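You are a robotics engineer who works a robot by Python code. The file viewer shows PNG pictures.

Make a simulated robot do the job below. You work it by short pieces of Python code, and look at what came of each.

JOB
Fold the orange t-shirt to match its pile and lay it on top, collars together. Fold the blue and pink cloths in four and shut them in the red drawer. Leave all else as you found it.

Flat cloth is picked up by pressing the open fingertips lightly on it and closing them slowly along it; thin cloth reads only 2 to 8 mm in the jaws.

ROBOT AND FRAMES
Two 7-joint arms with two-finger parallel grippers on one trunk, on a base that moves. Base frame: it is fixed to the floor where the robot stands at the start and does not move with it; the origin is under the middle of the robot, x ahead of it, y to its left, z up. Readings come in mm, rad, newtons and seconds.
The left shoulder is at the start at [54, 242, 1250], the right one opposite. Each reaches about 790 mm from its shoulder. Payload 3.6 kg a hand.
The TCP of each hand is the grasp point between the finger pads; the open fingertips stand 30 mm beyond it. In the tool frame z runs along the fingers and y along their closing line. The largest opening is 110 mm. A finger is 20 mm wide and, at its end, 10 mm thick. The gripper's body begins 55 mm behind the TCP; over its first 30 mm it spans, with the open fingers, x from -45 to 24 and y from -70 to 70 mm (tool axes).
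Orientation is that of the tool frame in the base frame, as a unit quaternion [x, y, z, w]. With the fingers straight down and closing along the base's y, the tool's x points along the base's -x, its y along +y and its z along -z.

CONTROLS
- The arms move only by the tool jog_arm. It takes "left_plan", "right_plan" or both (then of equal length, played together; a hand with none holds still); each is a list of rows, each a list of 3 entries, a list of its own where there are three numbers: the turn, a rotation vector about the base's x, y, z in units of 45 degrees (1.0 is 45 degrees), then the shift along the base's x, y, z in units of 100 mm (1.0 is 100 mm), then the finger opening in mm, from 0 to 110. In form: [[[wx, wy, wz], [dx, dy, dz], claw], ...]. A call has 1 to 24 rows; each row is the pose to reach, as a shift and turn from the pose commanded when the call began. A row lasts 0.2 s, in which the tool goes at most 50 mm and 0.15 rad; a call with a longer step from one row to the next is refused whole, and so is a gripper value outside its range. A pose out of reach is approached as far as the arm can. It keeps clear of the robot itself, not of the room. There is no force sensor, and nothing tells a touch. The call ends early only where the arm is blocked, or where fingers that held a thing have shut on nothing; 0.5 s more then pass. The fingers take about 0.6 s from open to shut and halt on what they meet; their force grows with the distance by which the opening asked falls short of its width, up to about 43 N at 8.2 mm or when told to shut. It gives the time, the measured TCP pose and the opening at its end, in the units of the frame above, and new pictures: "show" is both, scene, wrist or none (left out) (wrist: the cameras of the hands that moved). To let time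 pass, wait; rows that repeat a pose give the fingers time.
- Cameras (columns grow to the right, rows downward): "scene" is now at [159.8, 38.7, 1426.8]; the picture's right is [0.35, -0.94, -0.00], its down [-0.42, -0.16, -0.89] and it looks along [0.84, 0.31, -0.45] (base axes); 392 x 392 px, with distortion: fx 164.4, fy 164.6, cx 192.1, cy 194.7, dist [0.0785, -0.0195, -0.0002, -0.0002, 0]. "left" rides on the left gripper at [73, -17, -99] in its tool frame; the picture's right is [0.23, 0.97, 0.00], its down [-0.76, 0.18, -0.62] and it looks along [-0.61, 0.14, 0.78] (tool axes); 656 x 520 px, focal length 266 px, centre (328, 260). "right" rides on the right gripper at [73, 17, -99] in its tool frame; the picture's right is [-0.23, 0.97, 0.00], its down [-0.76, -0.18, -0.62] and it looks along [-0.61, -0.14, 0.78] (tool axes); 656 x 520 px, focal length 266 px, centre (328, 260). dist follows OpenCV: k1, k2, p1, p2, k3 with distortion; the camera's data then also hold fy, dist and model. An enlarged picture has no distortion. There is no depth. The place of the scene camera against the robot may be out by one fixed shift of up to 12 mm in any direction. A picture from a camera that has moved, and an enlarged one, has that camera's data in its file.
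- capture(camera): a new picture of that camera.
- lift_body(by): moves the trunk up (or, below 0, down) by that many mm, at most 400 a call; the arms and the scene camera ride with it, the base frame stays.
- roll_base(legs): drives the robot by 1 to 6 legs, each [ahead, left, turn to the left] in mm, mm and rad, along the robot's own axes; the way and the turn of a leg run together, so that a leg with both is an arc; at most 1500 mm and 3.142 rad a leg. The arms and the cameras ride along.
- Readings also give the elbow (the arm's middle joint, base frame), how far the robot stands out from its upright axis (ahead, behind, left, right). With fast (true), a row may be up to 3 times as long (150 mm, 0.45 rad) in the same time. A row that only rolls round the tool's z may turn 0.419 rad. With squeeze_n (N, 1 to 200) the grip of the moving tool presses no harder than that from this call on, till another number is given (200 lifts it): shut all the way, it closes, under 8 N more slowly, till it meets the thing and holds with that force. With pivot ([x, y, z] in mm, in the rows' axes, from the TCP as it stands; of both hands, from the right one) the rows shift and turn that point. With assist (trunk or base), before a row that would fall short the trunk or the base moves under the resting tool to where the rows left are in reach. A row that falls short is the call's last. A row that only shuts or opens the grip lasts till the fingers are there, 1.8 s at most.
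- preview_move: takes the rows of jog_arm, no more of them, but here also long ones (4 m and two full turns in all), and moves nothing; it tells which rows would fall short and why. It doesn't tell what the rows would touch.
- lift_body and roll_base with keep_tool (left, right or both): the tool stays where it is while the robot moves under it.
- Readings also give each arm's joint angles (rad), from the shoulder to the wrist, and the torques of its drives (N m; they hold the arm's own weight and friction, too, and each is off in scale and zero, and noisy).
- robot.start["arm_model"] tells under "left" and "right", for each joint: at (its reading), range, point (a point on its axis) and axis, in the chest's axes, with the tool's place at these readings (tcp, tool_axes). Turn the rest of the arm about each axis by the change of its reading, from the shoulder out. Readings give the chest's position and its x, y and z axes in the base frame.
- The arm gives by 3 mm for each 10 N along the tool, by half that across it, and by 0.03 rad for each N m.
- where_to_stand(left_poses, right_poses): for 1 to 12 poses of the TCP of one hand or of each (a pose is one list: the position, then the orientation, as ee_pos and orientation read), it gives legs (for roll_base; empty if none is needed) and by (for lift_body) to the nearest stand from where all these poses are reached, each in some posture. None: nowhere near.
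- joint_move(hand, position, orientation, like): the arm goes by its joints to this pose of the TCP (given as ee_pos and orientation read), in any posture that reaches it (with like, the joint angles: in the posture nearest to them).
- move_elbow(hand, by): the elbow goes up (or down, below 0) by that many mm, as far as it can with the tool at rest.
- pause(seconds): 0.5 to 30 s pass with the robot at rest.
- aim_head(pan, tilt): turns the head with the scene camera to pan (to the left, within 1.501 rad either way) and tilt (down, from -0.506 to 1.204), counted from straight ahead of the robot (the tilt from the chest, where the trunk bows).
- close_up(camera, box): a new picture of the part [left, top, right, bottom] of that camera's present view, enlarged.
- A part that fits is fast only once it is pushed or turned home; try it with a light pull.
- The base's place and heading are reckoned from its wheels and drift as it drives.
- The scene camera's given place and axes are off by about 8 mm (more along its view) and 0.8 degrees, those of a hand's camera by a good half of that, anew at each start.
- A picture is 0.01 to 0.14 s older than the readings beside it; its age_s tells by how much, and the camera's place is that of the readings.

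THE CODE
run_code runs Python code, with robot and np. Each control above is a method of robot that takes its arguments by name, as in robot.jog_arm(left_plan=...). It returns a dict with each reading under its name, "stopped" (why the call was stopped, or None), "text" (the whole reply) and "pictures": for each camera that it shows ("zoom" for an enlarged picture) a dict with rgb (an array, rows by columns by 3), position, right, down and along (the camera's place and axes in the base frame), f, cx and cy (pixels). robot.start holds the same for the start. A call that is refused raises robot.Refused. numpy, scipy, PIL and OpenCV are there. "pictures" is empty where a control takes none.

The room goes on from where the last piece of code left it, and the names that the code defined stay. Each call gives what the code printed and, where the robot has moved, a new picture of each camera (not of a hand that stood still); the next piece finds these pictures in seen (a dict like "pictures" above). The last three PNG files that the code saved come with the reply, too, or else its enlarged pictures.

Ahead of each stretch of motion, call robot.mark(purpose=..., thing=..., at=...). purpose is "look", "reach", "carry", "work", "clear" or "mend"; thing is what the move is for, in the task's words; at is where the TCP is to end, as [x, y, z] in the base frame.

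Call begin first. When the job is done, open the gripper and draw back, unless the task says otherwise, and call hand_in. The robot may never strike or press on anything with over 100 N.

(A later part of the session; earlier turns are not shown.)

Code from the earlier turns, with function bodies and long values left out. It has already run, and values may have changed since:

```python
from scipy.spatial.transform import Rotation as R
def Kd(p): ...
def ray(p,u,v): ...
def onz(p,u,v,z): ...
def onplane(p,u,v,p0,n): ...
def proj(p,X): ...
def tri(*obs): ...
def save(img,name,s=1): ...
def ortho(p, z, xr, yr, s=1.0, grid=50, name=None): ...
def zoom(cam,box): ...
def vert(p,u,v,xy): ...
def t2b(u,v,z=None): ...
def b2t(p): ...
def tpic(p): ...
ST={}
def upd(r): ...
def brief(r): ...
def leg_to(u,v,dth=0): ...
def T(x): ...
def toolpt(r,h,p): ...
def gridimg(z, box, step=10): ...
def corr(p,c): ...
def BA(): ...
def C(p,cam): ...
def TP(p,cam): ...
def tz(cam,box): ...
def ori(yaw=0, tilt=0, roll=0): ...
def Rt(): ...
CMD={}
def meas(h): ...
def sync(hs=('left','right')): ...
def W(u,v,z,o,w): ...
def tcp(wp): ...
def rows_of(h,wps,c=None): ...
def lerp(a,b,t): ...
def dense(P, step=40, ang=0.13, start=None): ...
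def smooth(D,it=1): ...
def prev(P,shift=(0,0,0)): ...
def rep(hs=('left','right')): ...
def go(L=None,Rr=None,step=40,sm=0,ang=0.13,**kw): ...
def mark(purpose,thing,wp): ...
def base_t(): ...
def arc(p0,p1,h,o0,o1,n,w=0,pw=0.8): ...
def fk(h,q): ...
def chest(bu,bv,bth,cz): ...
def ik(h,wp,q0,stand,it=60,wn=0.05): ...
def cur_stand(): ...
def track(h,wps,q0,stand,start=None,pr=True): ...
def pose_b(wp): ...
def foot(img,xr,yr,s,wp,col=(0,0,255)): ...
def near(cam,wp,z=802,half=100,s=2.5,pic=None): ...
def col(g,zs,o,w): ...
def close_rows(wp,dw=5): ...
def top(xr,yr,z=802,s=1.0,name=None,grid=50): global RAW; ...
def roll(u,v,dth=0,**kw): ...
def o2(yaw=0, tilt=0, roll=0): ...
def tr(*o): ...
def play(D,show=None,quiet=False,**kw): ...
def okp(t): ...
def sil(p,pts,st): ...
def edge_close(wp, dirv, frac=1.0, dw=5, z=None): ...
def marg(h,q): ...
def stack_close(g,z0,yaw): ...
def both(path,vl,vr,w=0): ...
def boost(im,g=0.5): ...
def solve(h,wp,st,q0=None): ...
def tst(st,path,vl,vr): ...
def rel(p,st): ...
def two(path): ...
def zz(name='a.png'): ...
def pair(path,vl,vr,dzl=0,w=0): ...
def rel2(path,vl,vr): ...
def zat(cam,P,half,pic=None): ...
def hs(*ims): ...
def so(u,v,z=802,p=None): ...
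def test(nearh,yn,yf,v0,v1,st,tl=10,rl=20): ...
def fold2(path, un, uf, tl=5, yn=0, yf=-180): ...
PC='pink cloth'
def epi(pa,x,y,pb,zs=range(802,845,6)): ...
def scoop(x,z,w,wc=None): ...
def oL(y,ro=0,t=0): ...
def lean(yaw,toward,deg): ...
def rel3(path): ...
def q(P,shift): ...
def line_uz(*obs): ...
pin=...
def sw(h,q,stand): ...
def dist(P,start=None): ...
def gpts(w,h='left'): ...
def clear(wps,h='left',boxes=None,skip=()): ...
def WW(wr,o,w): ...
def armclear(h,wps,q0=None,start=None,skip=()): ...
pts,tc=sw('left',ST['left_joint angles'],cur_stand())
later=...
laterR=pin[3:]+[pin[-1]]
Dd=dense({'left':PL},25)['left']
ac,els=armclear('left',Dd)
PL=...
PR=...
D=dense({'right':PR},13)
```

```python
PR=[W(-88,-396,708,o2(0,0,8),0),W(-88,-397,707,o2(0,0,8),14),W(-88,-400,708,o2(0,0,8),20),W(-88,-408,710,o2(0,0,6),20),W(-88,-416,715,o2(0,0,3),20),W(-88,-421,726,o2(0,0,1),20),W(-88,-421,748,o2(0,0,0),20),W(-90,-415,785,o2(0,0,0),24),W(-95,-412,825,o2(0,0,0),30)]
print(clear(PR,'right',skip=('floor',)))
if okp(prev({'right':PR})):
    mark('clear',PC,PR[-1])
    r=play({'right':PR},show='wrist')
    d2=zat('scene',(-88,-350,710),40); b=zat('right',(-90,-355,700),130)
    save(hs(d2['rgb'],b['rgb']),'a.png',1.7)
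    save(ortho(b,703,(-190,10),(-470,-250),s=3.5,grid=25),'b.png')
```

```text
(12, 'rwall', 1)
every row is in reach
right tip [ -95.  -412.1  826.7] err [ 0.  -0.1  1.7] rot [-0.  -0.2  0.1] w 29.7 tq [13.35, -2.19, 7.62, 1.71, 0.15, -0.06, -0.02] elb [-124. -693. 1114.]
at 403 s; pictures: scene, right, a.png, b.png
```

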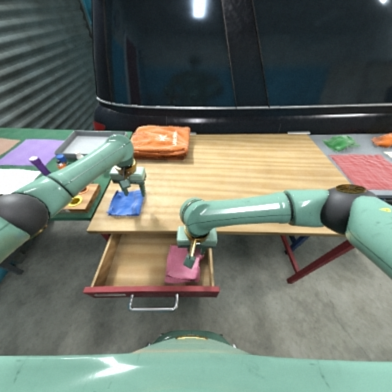

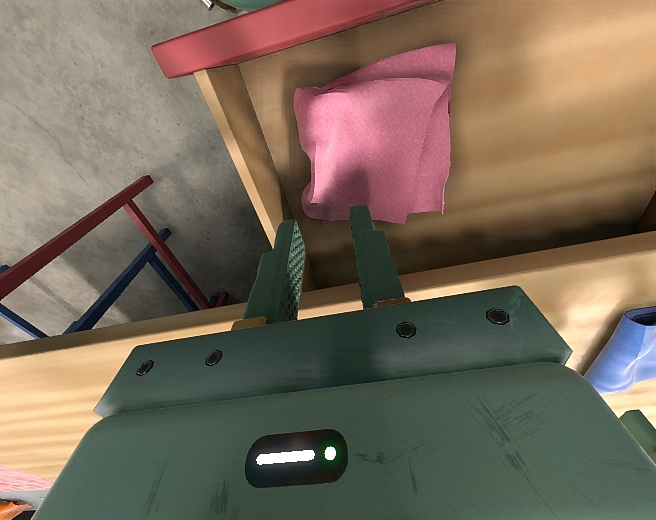

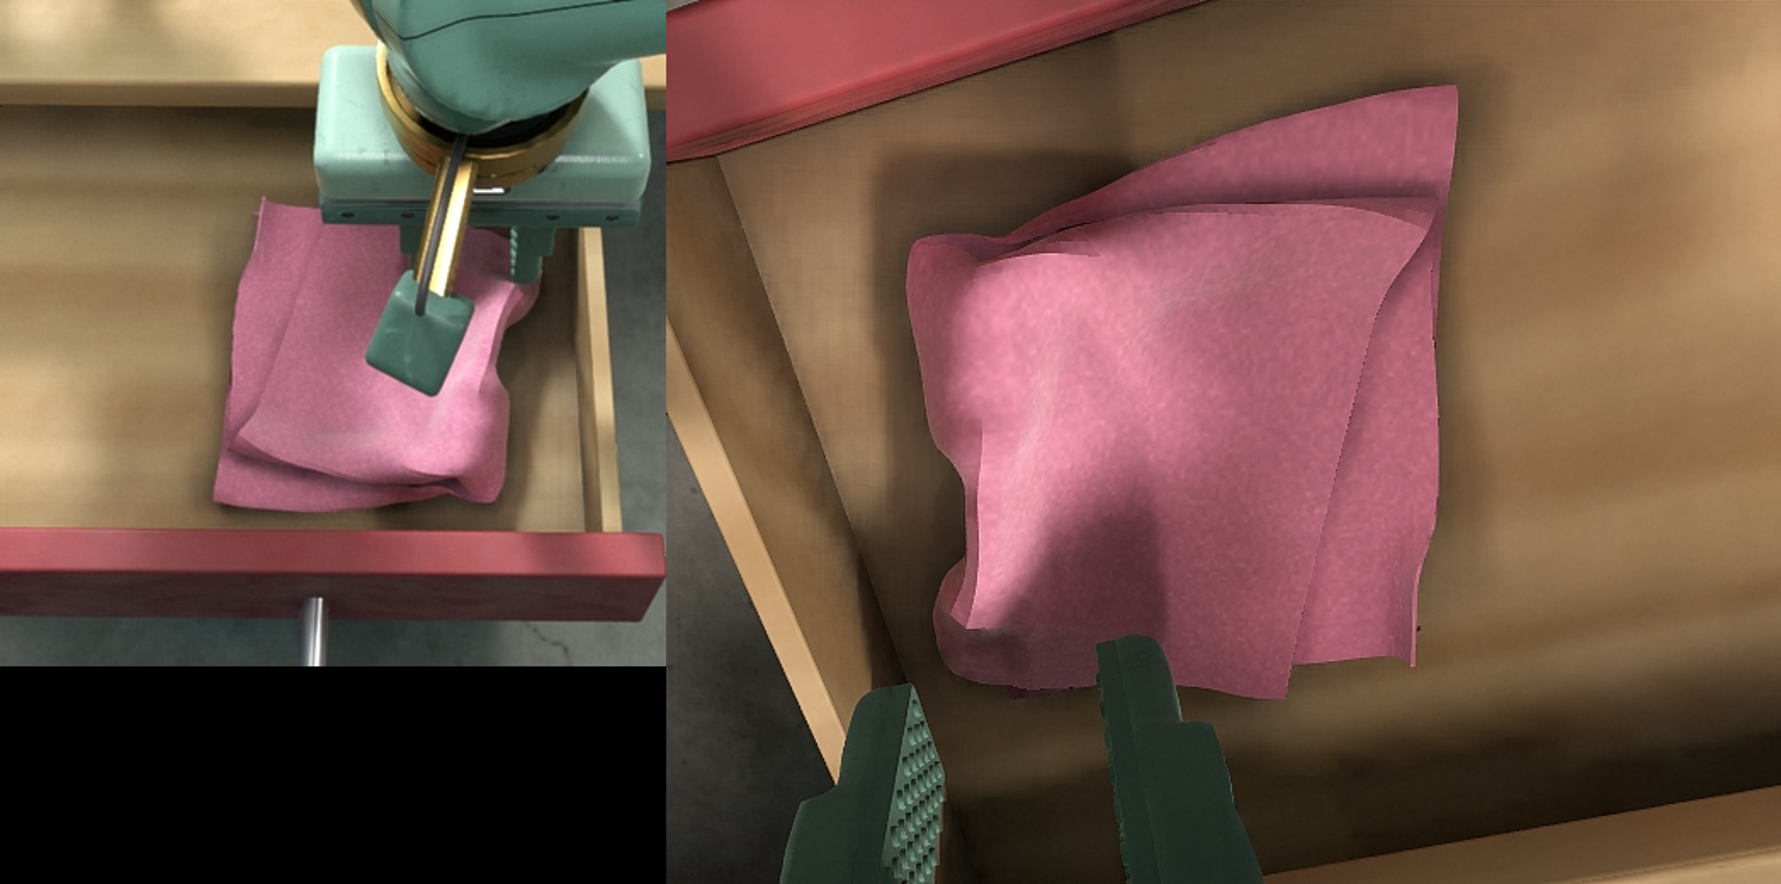

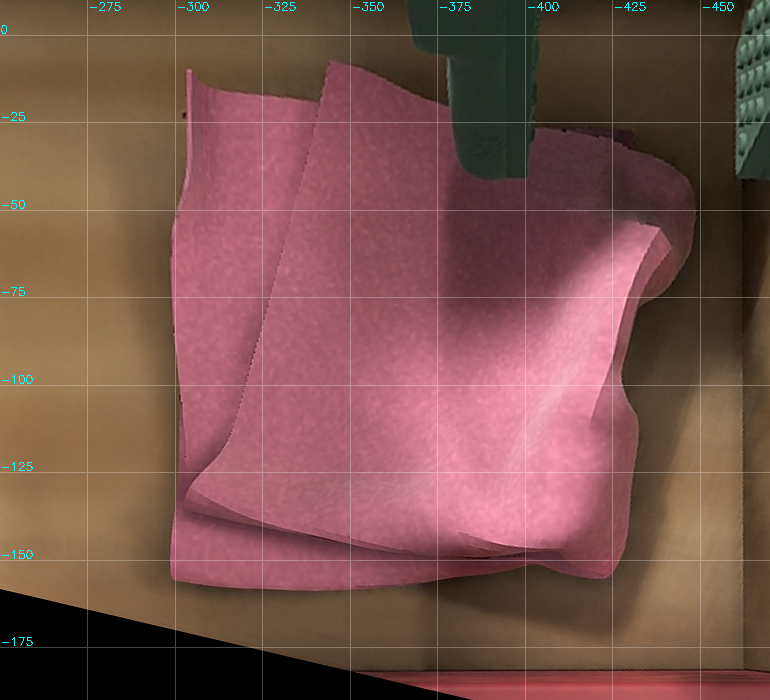

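```python
b_old=b
oM=o2(0,20,0)
PR=[W(-82,-380,800,o2(0,8),34),W(-55,-345,752,oM,40)]
D=smooth(dense({'right':PR},30));print(clear(D['right'],'right',skip=('floor',)))
print(clear([W(-32,-345,706,oM,40),W(-32,-310,730,oM,0)],'right',skip=('floor',)),q({'right':PR+[W(-32,-345,706,oM,40),W(-32,-310,730,oM,0)]},(0,0,0)))
if okp(prev(D)):
    mark('mend',PC,W(-32,-345,706,oM,40))
    r=play(D,show='wrist')
    b=zat('right',(-50,-345,705),110)
    def brt(im,g=1.6): return np.clip(im.astype(float)*g,0,255).astype(np.uint8)
    save(brt(b['rgb']),'a.png',2)
```

```text
(49, 'table', 4)
(19, 'table', 0) every row is in reach
every row is in reach
right tip [ -54.7 -345.   753.2] err [0.3 0.  1.2] rot [ 0.1 -0.2  0.1] w 40.7 tq [11.53, -4.42, 6.22, 2.24, -0.29, 0.01, -0.02] elb [-149. -614. 1065.]
at 405 s; pictures: scene, right, a.png
```

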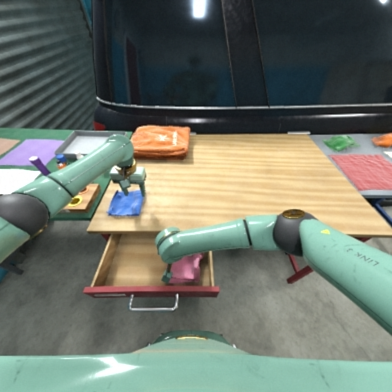

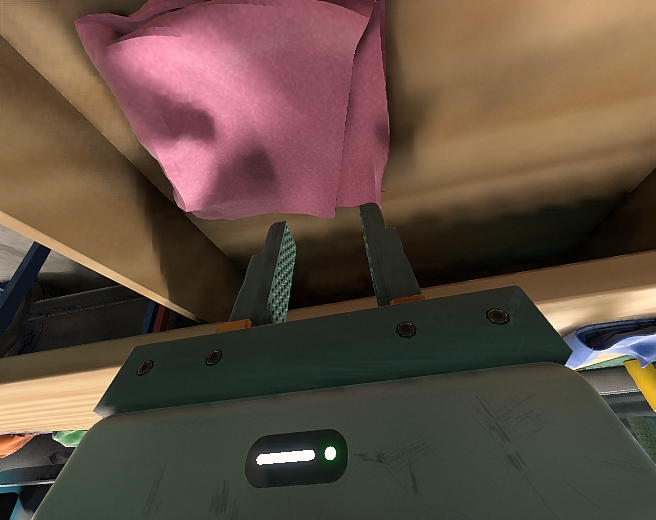

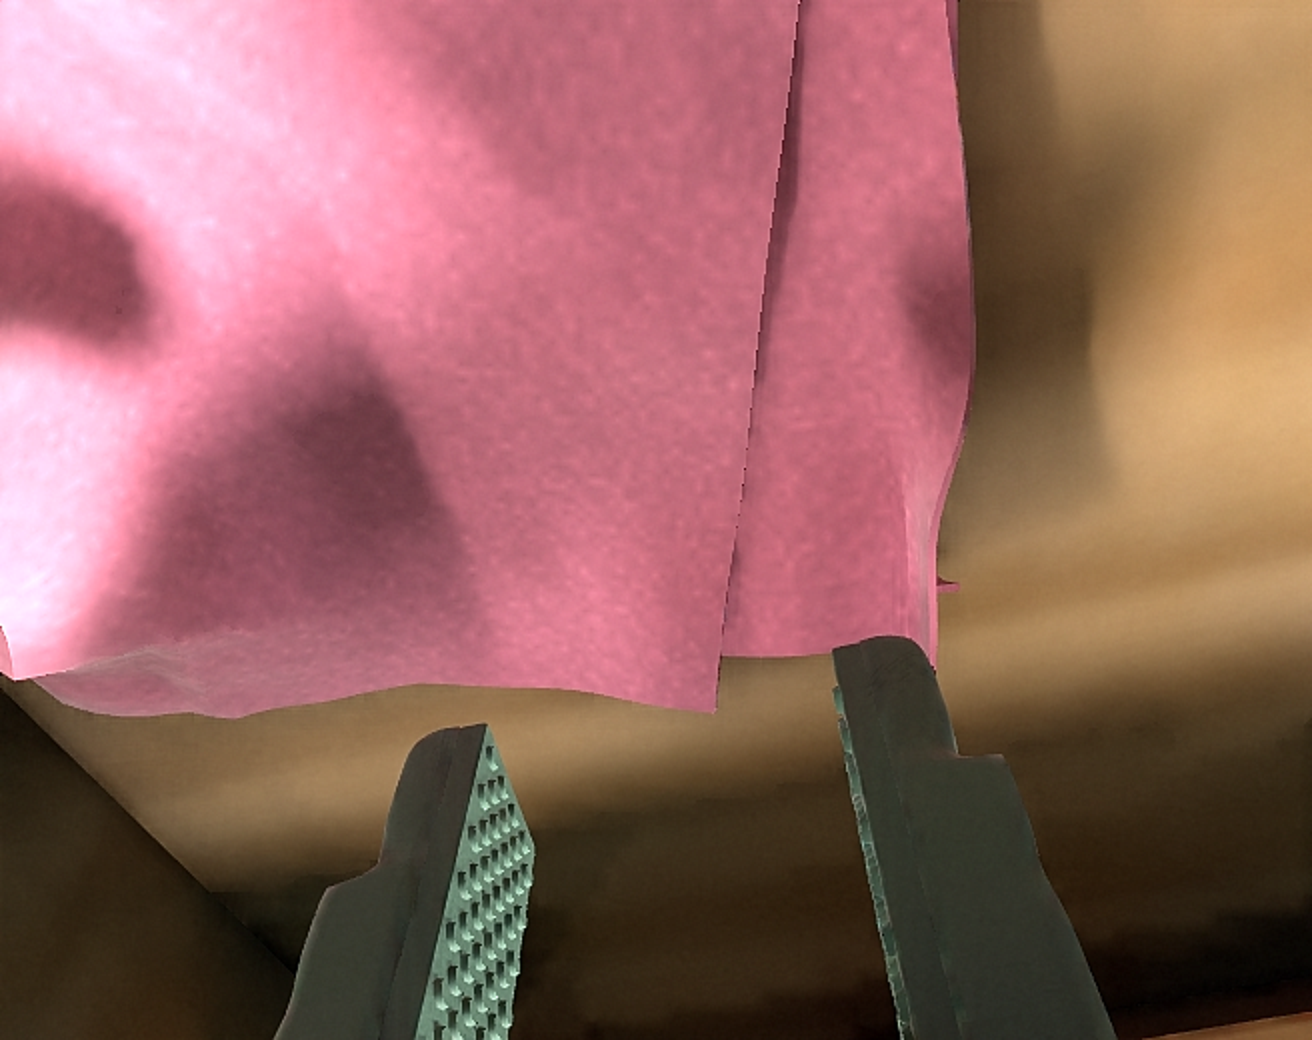

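```python
def ob(x,y): return (b_old,(x-666.4)/1.7,y/1.7)
tr(ob(1285,698),(b,715/2,712/2))
tr(ob(1294,664),(b,722/2,656/2))
tr(ob(1420,628),(b,959/2,587/2))
tr(ob(1414,665),(b,936/2,672/2))
tr(ob(968,628),(b,14/2,680/2))
for z in (703,708,713): print(z,[np.round(onz(b,x/2,y/2,z))[:2] for x,y in [(715,712),(738,530),(755,370),(775,200),(797,10)]],[np.round(onz(*ob(x,y),z))[:2] for x,y in [(1285,698),(1305,600),(1325,500),(1348,400),(1378,310)]])
```

```text
[ -10.7 -344.9  708.7] [0.2, 0.2]
[ -21.2 -341.3  706.6] [0.0, 0.0]
[ -23.6 -302.4  704.7] [0.2, 0.2]
[ -19.  -308.4  717.3] [0.0, 0.0]
[ -64.9 -434.   724.6] [0.1, 0.1]
703 [array([  -4., -346.]), array([ -43., -334.]), array([ -69., -327.]), array([ -90., -321.]), array([-109., -316.])] [array([  -7., -344.]), array([ -40., -336.]), array([ -70., -330.]), array([ -95., -323.]), array([-115., -315.])]
708 [array([ -10., -345.]), array([ -48., -334.]), array([ -73., -327.]), array([ -93., -321.]), array([-111., -316.])] [array([ -10., -345.]), array([ -43., -337.]), array([ -72., -331.]), array([ -96., -324.]), array([-116., -317.])]
713 [array([ -15., -344.]), array([ -52., -334.]), array([ -76., -327.]), array([ -96., -322.]), array([-114., -317.])] [array([ -14., -346.]), array([ -45., -338.]), array([ -74., -332.]), array([ -98., -326.]), array([-117., -318.])]
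at 405 s; pictures: none, as the robot has not moved
```

```python
dE=np.array([0.96,-0.28,0]);nE=np.array([-0.28,-0.96,0])
def rot_to(t,deg): 
    t=np.array(t,float);return R.from_rotvec(np.cross([0,0,-1.],t)*np.radians(deg))
oM=rot_to(dE,10)*rot_to(-nE,9)*o2(-16)
E=np.array([-43,-335.7,0]);g=(E+7.5*nE+[0,0,704],oM,30.)
PR=[(g[0]+[-3,0,26],oM,33.),(g[0]+[0,0,10],oM,30.),(g[0]+[0,0,3],oM,30.),g]
D=dense({'right':PR},20);print(clear(D['right'],'right',skip=('floor',)),g[0])
if okp(prev(D)) and clear(D['right'],'right',skip=('floor',))[0]>=7:
    r=play(D,show='wrist')
    b2=zat('right',g[0],65)
    save(brt(b2['rgb'],1.8),'a.png',2)
```

```text
(6, 'table', 5) [ -45.1 -342.9  704. ]
every row is in reach
at 405 s; pictures: scene
```

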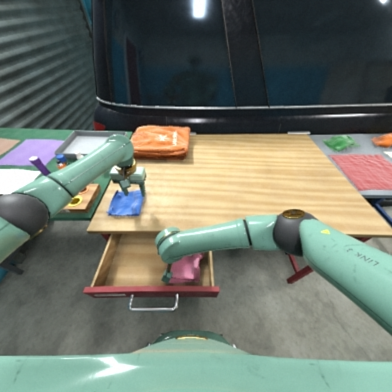

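```python
a_=np.radians(-8);dE=np.array([np.cos(a_),np.sin(a_),0]);nE=np.array([np.sin(a_),-np.cos(a_),0])
oM=rot_to(dE,11)*rot_to(-nE,9)*o2(-8)
E=np.array([-44,-335.4,0]);g=(E+7*nE+[0,0,704],oM,30.)
PR=[(g[0]+[-3,0,26],oM,33.),(g[0]+[0,0,10],oM,30.),(g[0]+[0,0,3],oM,30.),g]
D=dense({'right':PR},20);cl_=clear(D['right'],'right',skip=('floor',));print(cl_,g[0])
if okp(prev(D)) and cl_[0]>=10:
    r=play(D,show='wrist')
    b2=zat('right',g[0],65)
    save(brt(b2['rgb'],1.8),'a.png',2)
```

```text
(13, 'table', 4) [ -44.97421171 -342.33187648  704.        ]
every row is in reach
right tip [ -45.2 -342.4  705.5] err [-0.3 -0.   1.5] rot [-0.1  0.1  0.1] w 29.7 tq [12.21, -3.89, 5.37, 2.64, -0.06, -0.02, 0.1] elb [-163. -622. 1044.]
at 406 s; pictures: scene, right, a.png
```

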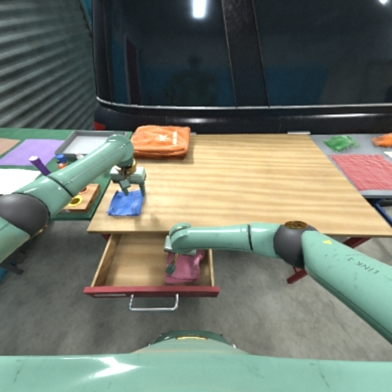

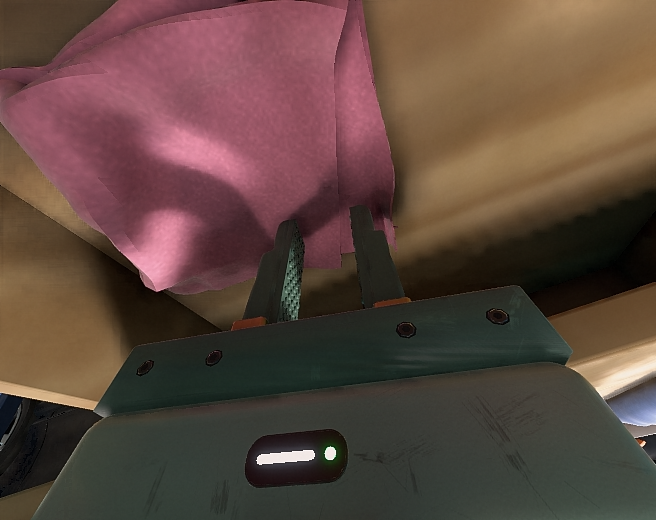

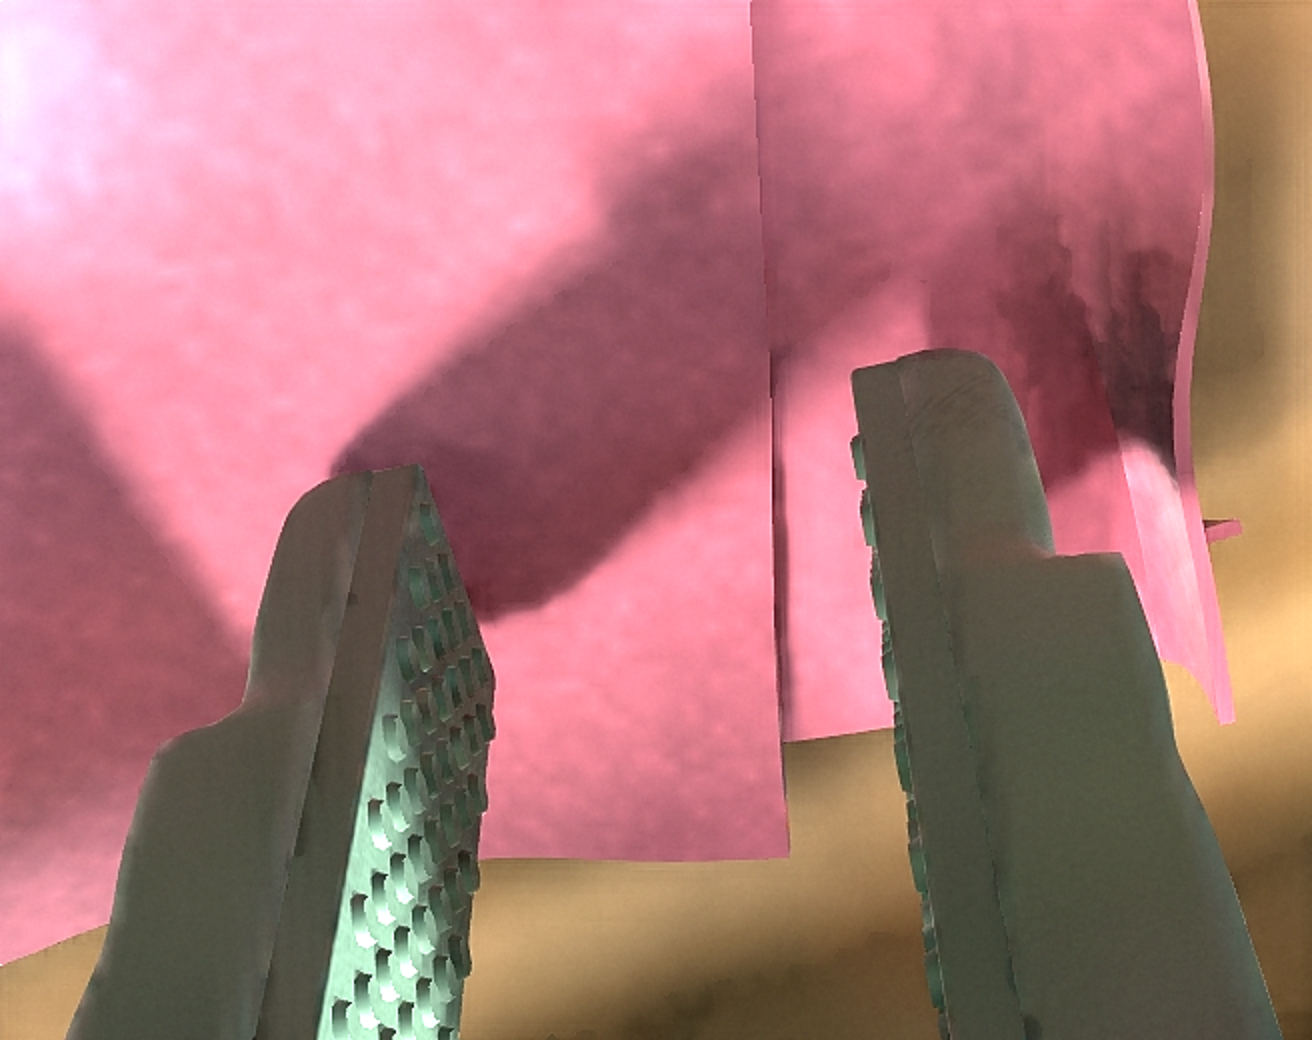

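```python
oM=rot_to(dE,11)*rot_to(-nE,2.5)*o2(-8)
g=(E+7.5*nE+[0,0,702.0],oM,30.)
r=play({'right':[g,g]},show='wrist')
b3=zat('right',g[0],65)
save(brt(b3['rgb'],1.8),'a.png',2)
```

```text
right tip [ -44.9 -342.3  703.5] err [0.1 0.5 1.5] rot [-0.1 -0.1 -0.1] w 29.7 tq [12.65, -4.93, 5.66, 2.33, -0.19, 0.01, 0.01] elb [-166. -595. 1046.]
at 407 s; pictures: scene, right, a.png
```

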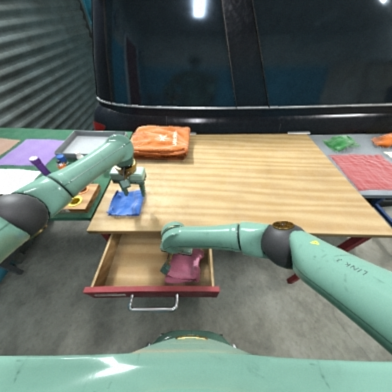

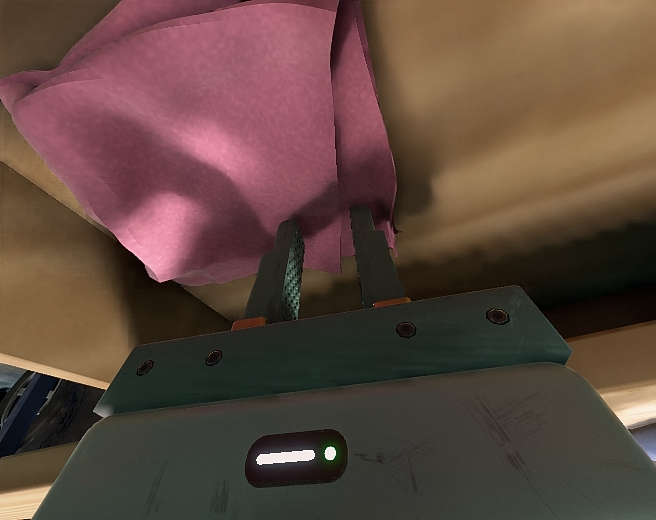

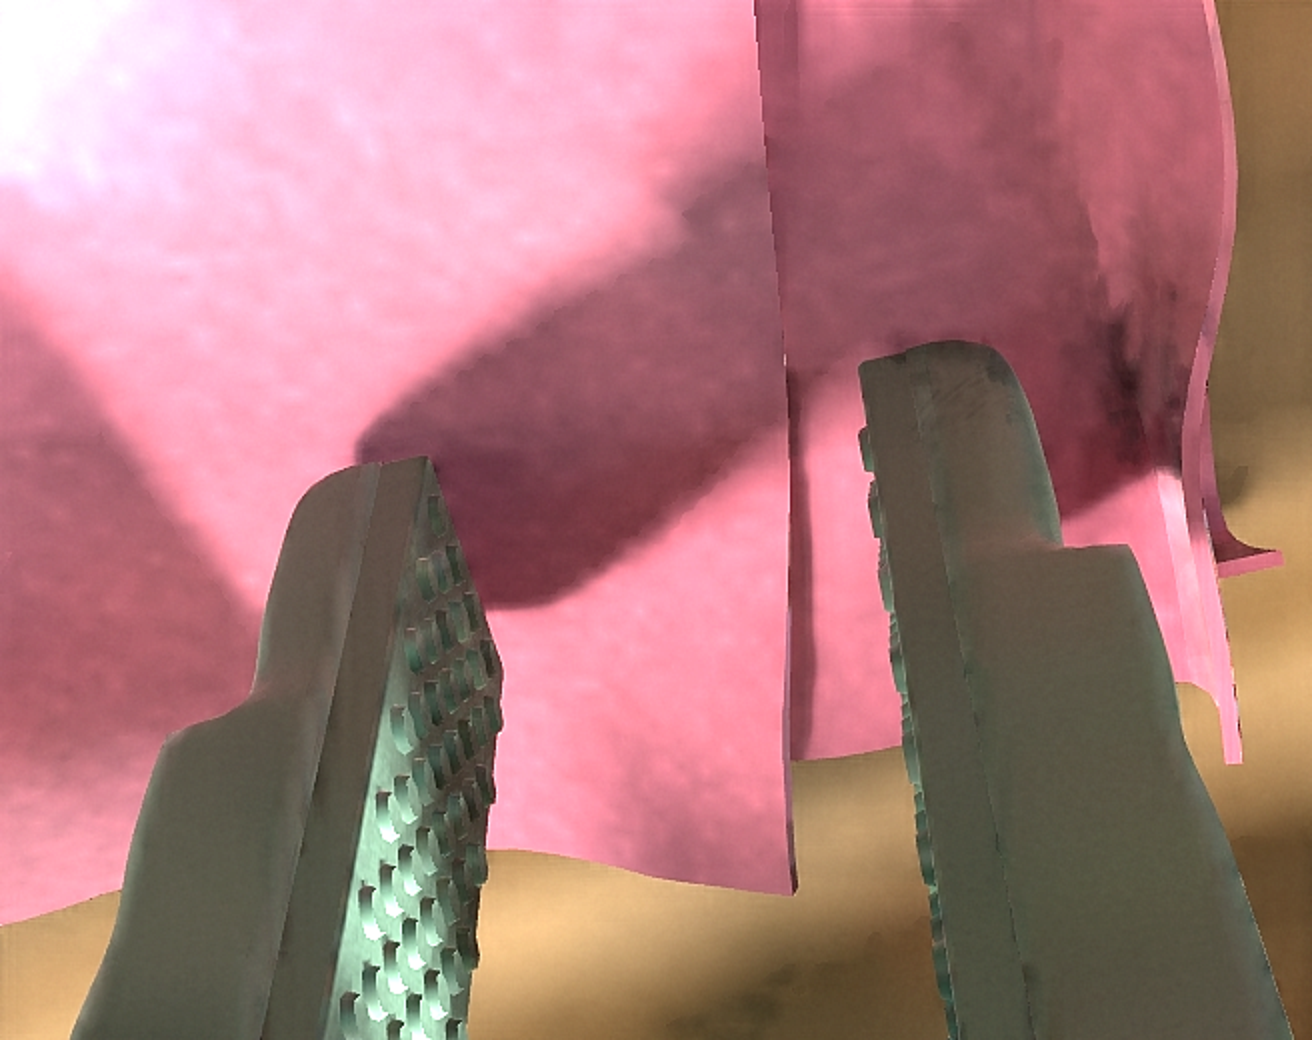

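```python
Rr=[(g[0]+nE*x+[0,0,dz],oM,w) for x,dz,w in [(1,0,26.),(2.5,0,22.),(4,0.3,18.),(5,0.8,14.),(5.5,1.5,0.),(5.5,1.5,0.),(5.5,1.5,0.)]]
p=Rr[-1][0]
Rr+=[(p+[-1,0,8],oM,0.),(p+[-2,2,18],oM,0.)]
r=play({'right':Rr},show='wrist')
b4=zat('right',Rr[-1][0],90)
save(brt(b4['rgb'],1.8),'a.png',2)
```

```text
right tip [ -48.4 -346.   722.6] err [-0.6  0.2  1.1] rot [-0.1  0.  -0. ] w 0.0 tq [12.47, -4.08, 5.76, 2.02, -0.04, -0.12, 0.03] elb [-156. -607. 1055.]
at 409 s; pictures: scene, right, a.png
```

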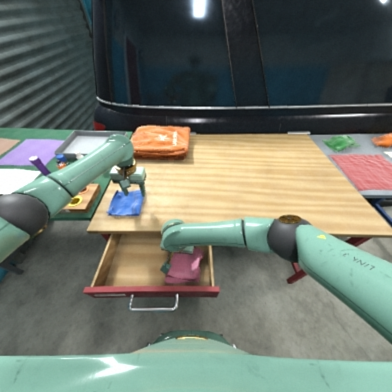

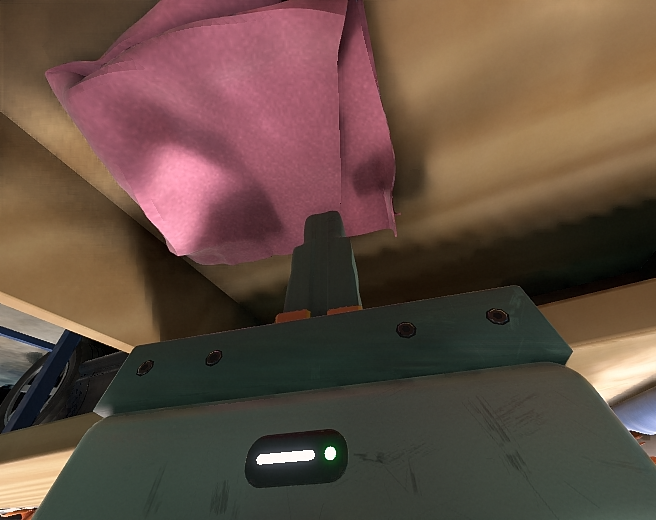

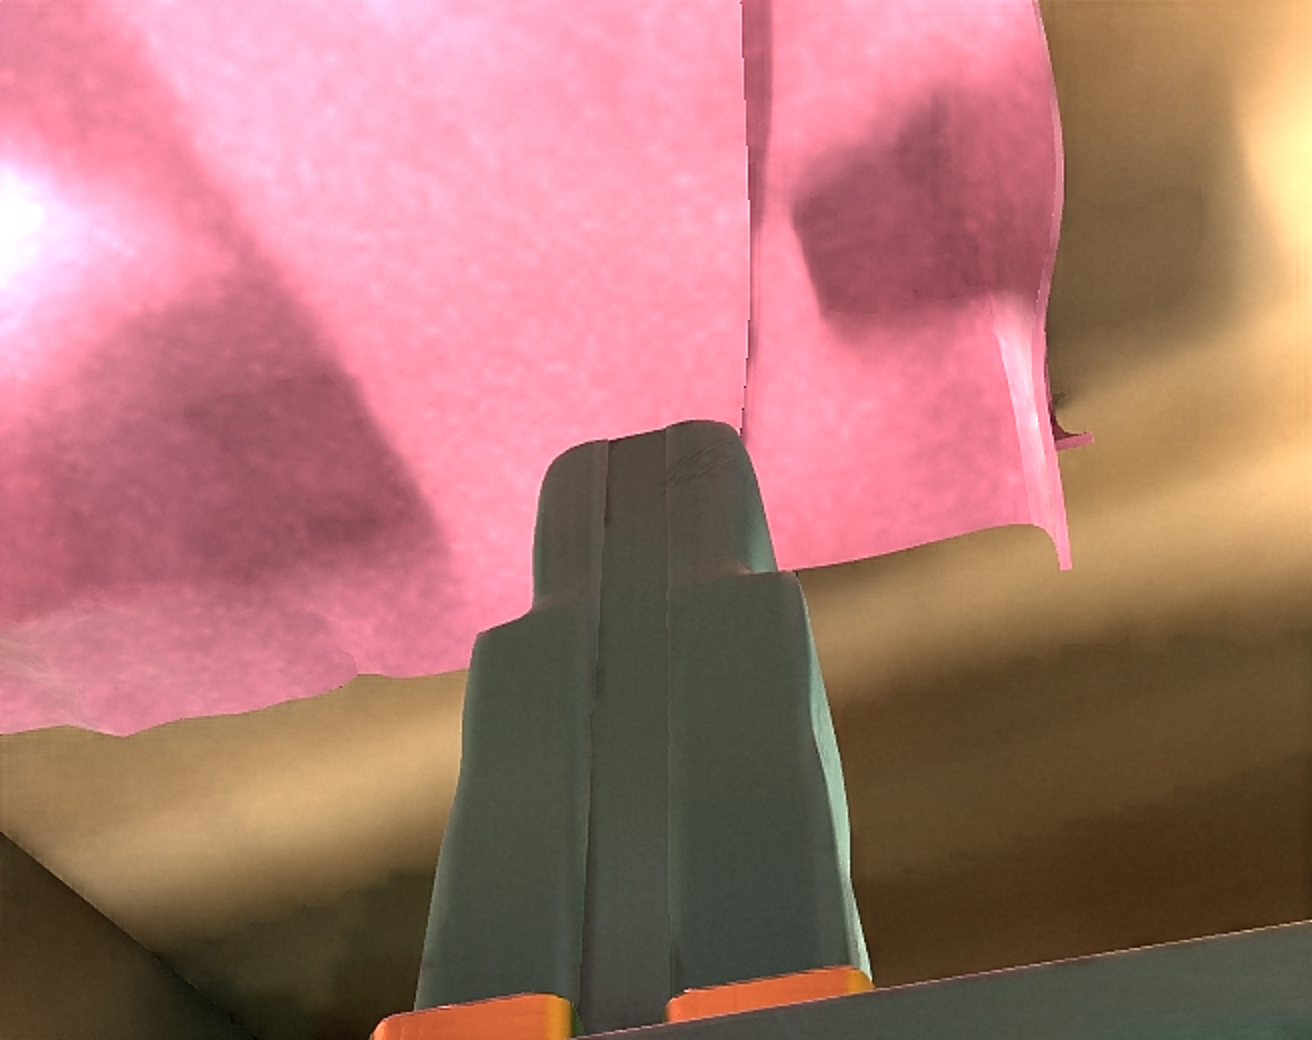

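```python
print([np.round(onz(b4,x/2,y/2,707),1) for x,y in [(743,430),(748,250),(742,5)]])
ln=np.radians(13);oM=rot_to(dE,9)*rot_to(nE,13)*o2(-8);cM=nE*np.cos(ln)+np.array([0,0,np.sin(ln)])
E=np.array([-43,-335.5,0])
def sc(x,z,w,wc=None): return (E+x*nE+[0,0,z]+cM*w/2,oM,float(w if wc is None else wc))
z0=701.2   # reads 702.6 at the tip's middle, 701 at its near corner
PR=[sc(-8,716,30),sc(-8,706,32),sc(-8,z0,32),sc(-4,z0,32),sc(1,z0,32),sc(6,z0,32)]
D=dense({'right':PR},20);cl_=clear(D['right'],'right',skip=('floor',));print(cl_)
if okp(prev(D)) and cl_[0]>=8:
    r=play(D,show='wrist')
    b5=zat('right',PR[-1][0],65)
    save(brt(b5['rgb'],1.8),'a.png',2)
```

```text
[array([ -43.6, -337.1,  707. ]), array([ -64.2, -329.6,  707. ]), array([ -87. , -322.6,  707. ])]
(0, 'table', 2)
every row is in reach
at 409 s; pictures: scene
```

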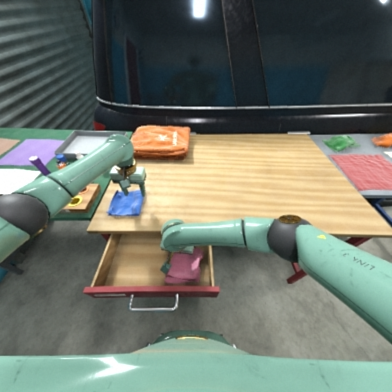

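```python
dE=np.array([1.,0,0]);nE=np.array([0,-1.,0])
oM=rot_to(dE,11)*rot_to(nE,13)*o2(0);cM=nE*np.cos(ln)+np.array([0,0,np.sin(ln)])
E=np.array([-43,-336.5,0]);z0=701.4
PR=[sc(-10,716,30),sc(-10,706,32),sc(-10,z0,32),sc(-5,z0,32),sc(0,z0,32),sc(5,z0,32)]
D=dense({'right':PR},20);cl_=clear(D['right'],'right',skip=('floor',));print(cl_)
if okp(prev(D)) and cl_[0]>=8:
    r=play(D,show='wrist')
    b5=zat('right',PR[-1][0],65)
    save(brt(b5['rgb'],1.8),'a.png',2)
```

```text
(11, 'table', 1)
every row is in reach
right tip [ -43.1 -357.4  705.9] err [-0.1 -0.3  0.9] rot [-0.1 -0.   0.2] w 32.9 tq [12.36, -5.78, 4.95, 1.36, -0.06, -0.23, 0.03] elb [-174. -547. 1053.]
at 411 s; pictures: scene, right, a.png
```

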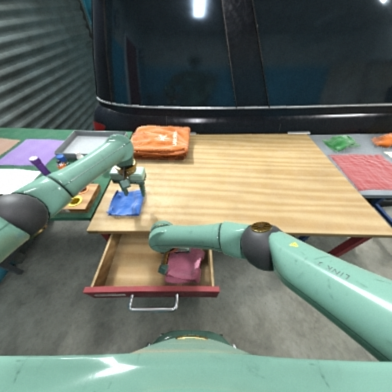

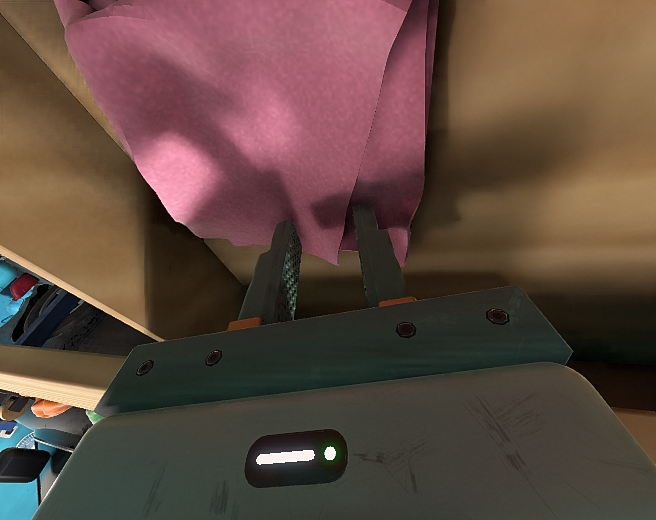

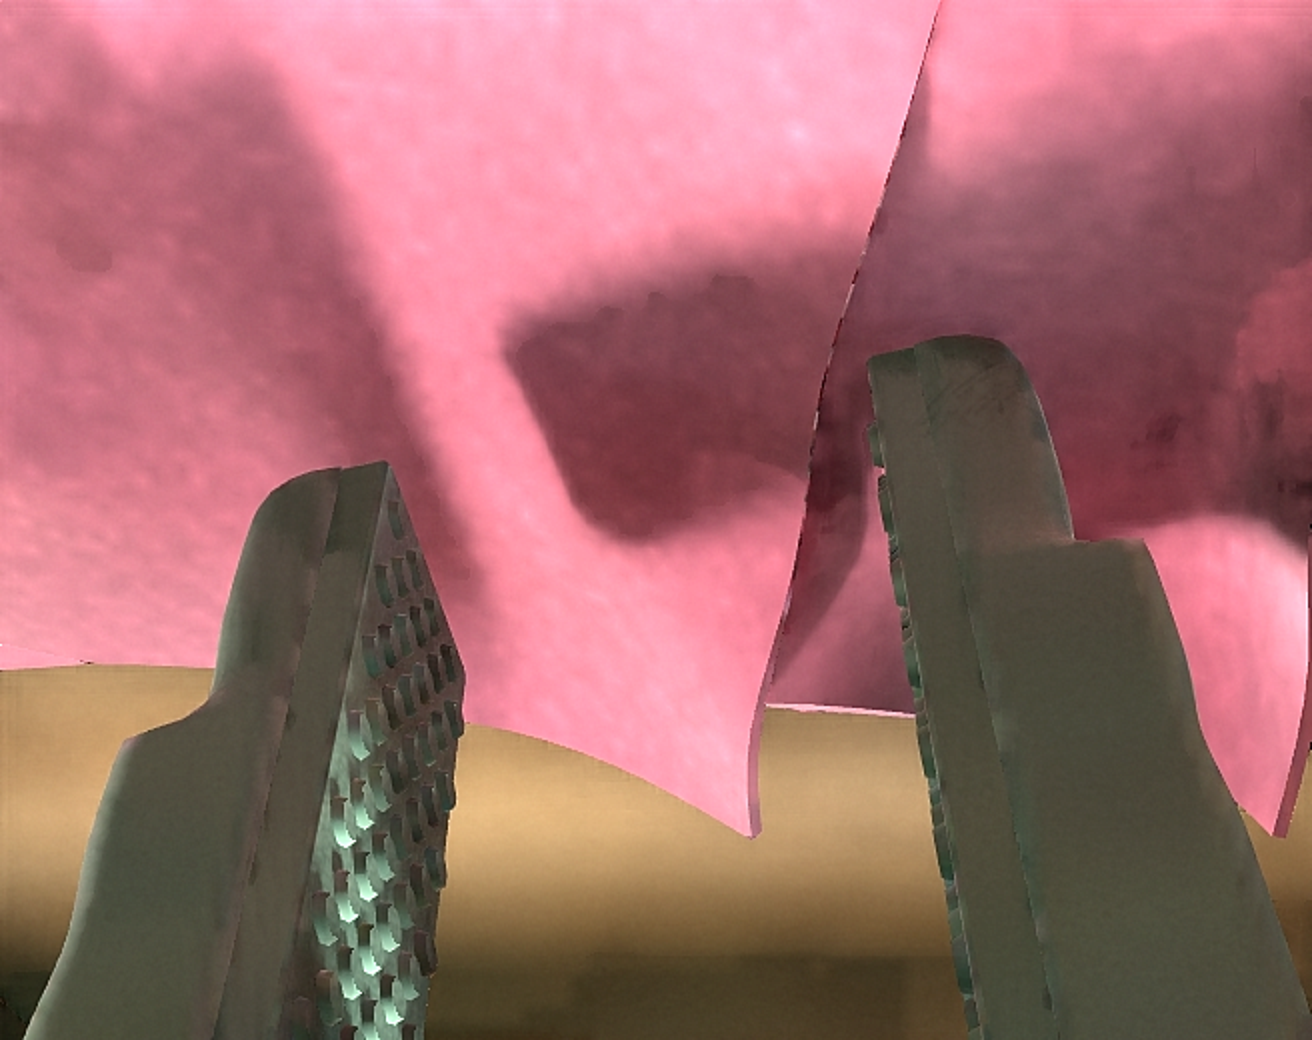

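```python
ln=np.radians(9);oM=rot_to(dE,11)*rot_to(nE,9)*o2(0);cM=nE*np.cos(ln)+np.array([0,0,np.sin(ln)])
z0=703.0
PR=[sc(5,z0,32),sc(9,z0,28),sc(13,z0,24),sc(17,z0,20)]
if clear(PR,'right',skip=('floor',))[0]>=8:
    r=play({'right':PR},show='wrist')
    b5=zat('right',PR[-1][0],65)
    save(brt(b5['rgb'],1.8),'a.png',2)
```

```text
right tip [ -42.9 -363.2  706.1] err [0.1 0.2 1.6] rot [-0.2 -0.1  0.1] w 20.0 tq [13.38, -5.04, 5.32, 1.41, -0.06, -0.19, 0.09] elb [-164. -572. 1055.]
at 412 s; pictures: scene, right, a.png
```

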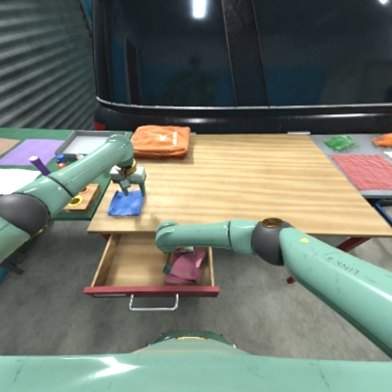

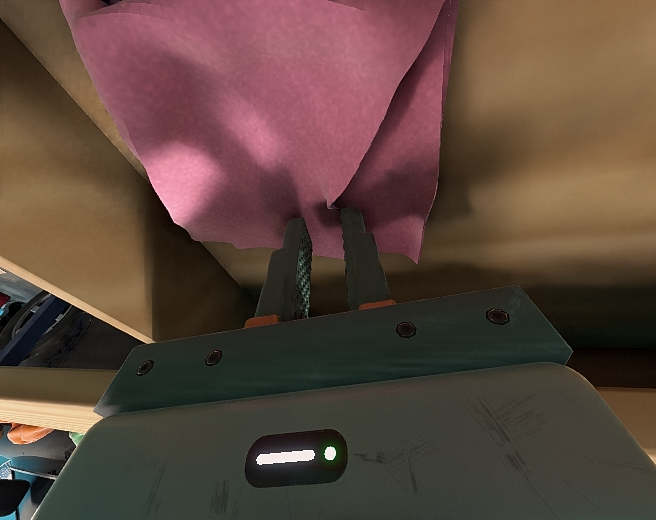

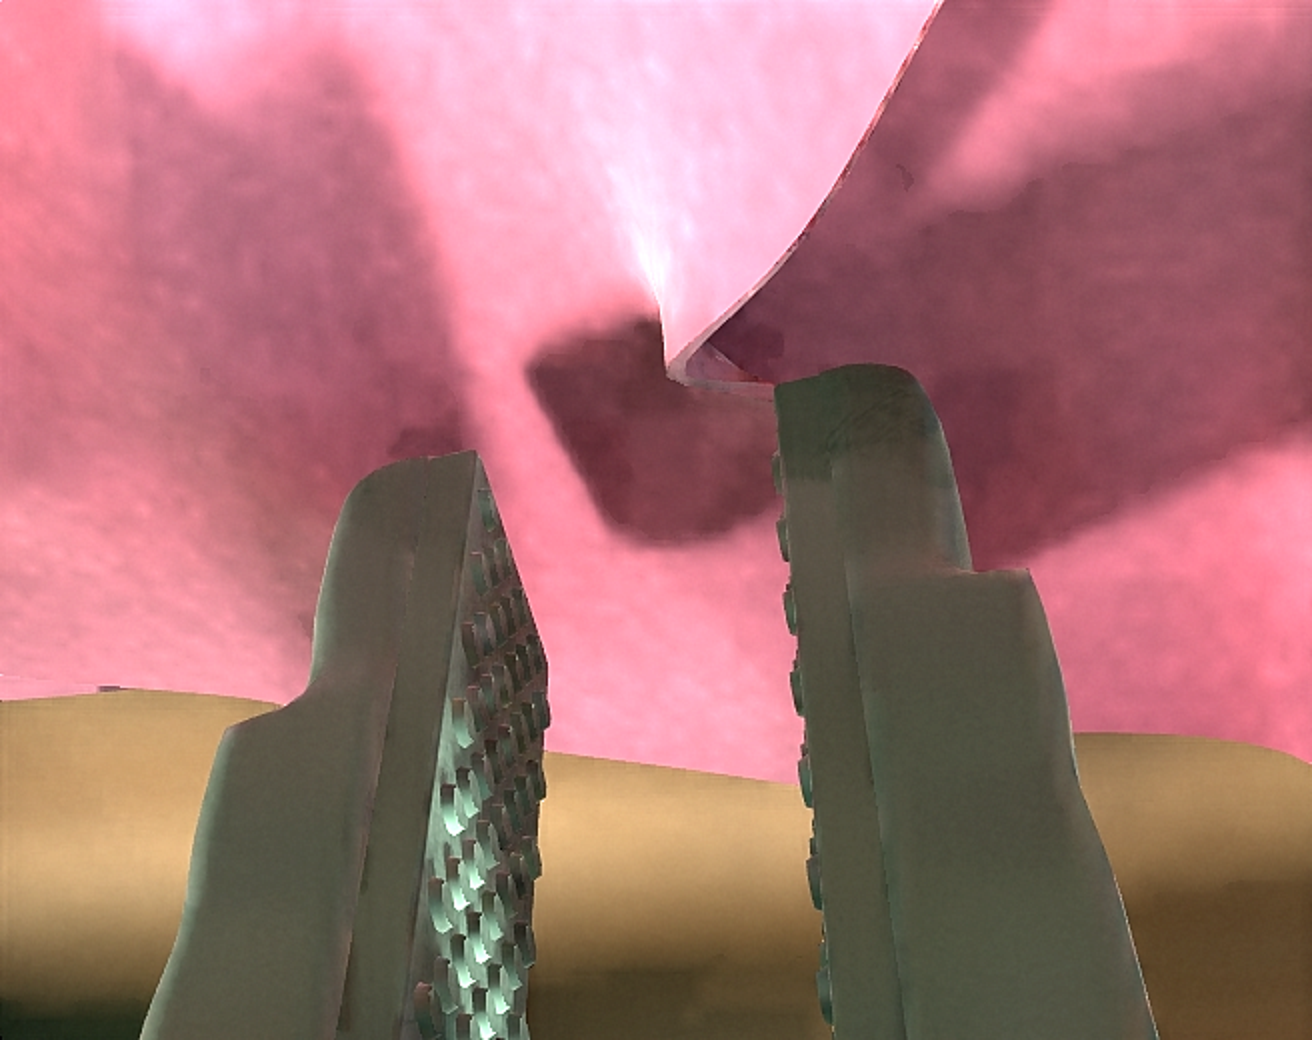

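```python
def sh(w,du=0,dz=0): return (w[0]+np.array([du,0,dz]),w[1],w[2])
PR=[sh(sc(19,z0,17),-3),sh(sc(21,z0,13),-6),sh(sc(23,z0,3,0),-7),sh(sc(23,z0,3,0),-7),sh(sc(23,z0,3,0),-7)]
r=play({'right':PR},show='wrist')
b5=zat('right',PR[-1][0],65)
save(brt(b5['rgb'],1.8),'a.png',2)
```

```text
right tip [ -50.3 -360.6  704.7] err [-0.3  0.4  1.5] rot [-0.2  0.   0.1] w 0.9 tq [12.03, -4.78, 4.69, 1.76, -0.11, -0.13, 0.06] elb [-166. -571. 1053.]
at 413 s; pictures: scene, right, a.png
```

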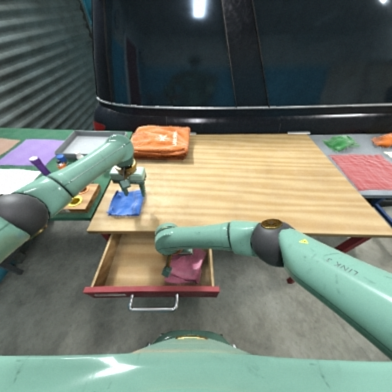

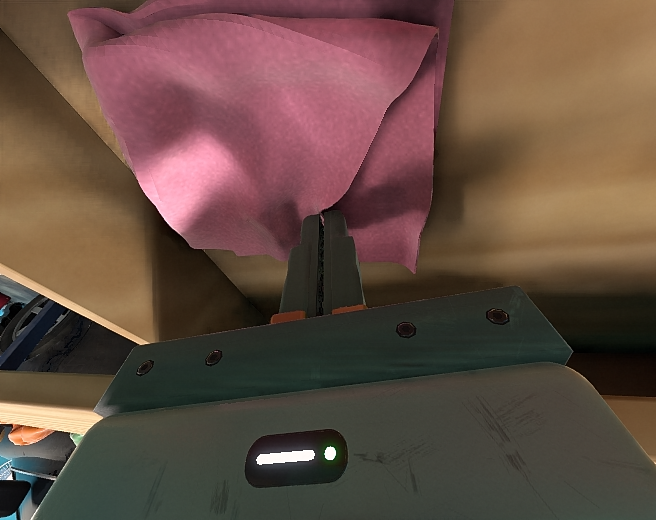

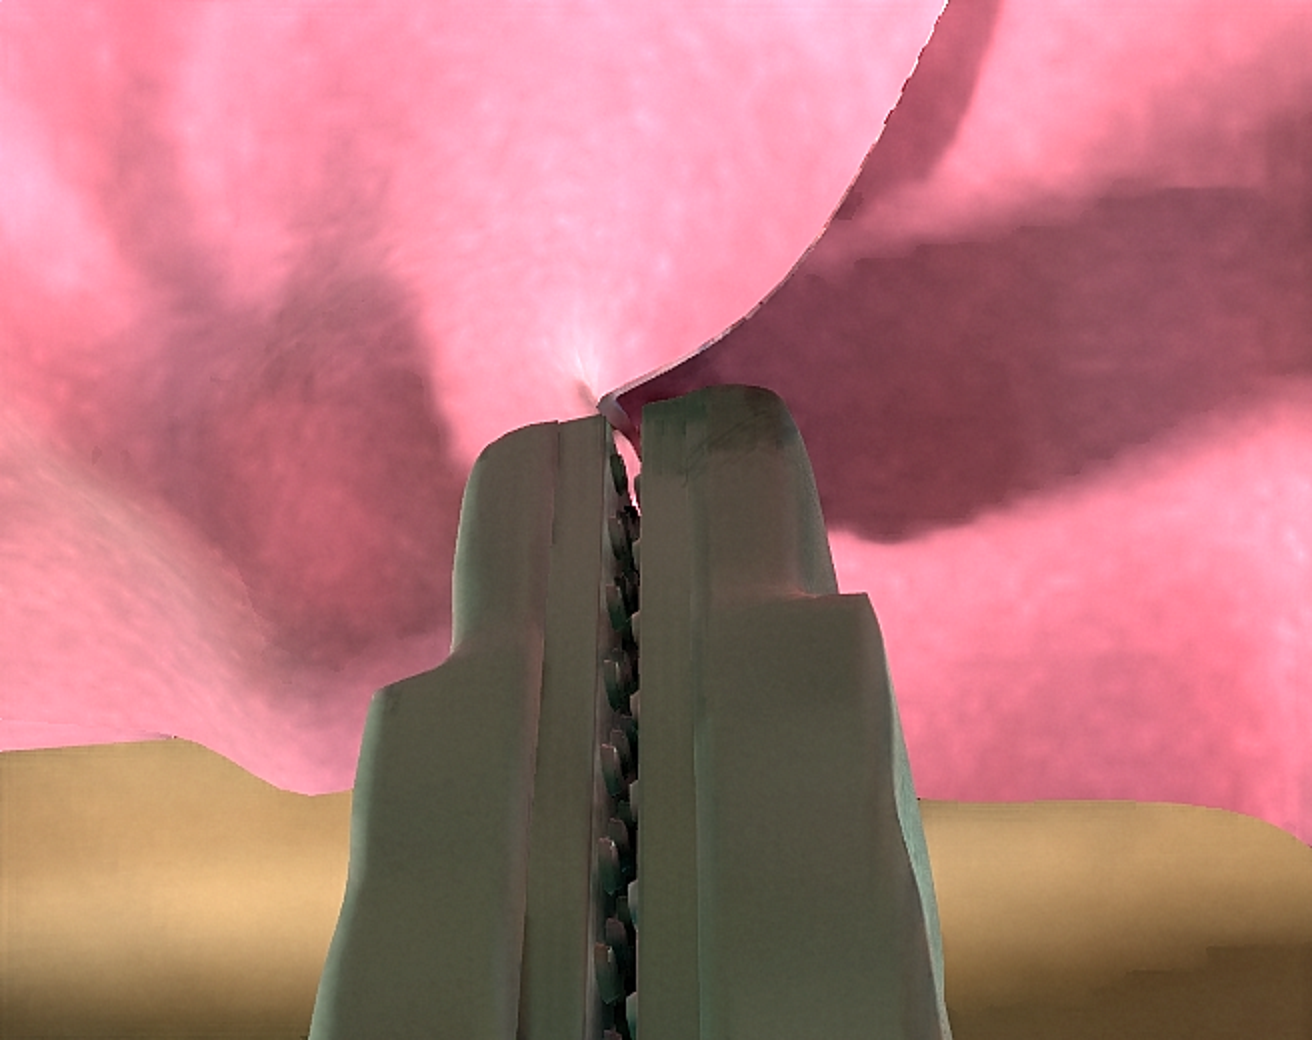

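```python
pr=TP(r['pictures']['right'],'right');print([np.round(onz(pr,x,y,706)) for x,y in [(433,190),(436,120),(438,30),(416,270)]])
p=CMD['right'][0];oN=rot_to(dE,11)*o2(0)
PR=[(p+[0,2,7],oM,0.),(p+[0,9,14],rot_to(dE,11)*rot_to(nE,5)*o2(0),0.),(p+[0,19,17],oN,0.),(p+[0,29,16],oN,0.)]
r=play({'right':PR},show='wrist')
pr=TP(r['pictures']['right'],'right')
save(brt(ortho(pr,706,(-170,20),(-480,-260),s=4,grid=25),1.6),'a.png')
```

```text
[array([ -68., -304.,  706.]), array([-100., -304.,  706.]), array([-128., -304.,  706.]), array([  -6., -312.,  706.])]
right tip [ -50.6 -331.3  720.9] err [-0.6  0.7  1.6] rot [-0.4 -0.1 -0.2] w 0.9 tq [11.91, -4.47, 5.98, 2.52, -0.11, -0.07, 0.1] elb [-160. -586. 1056.]
at 415 s; pictures: scene, right, a.png
```

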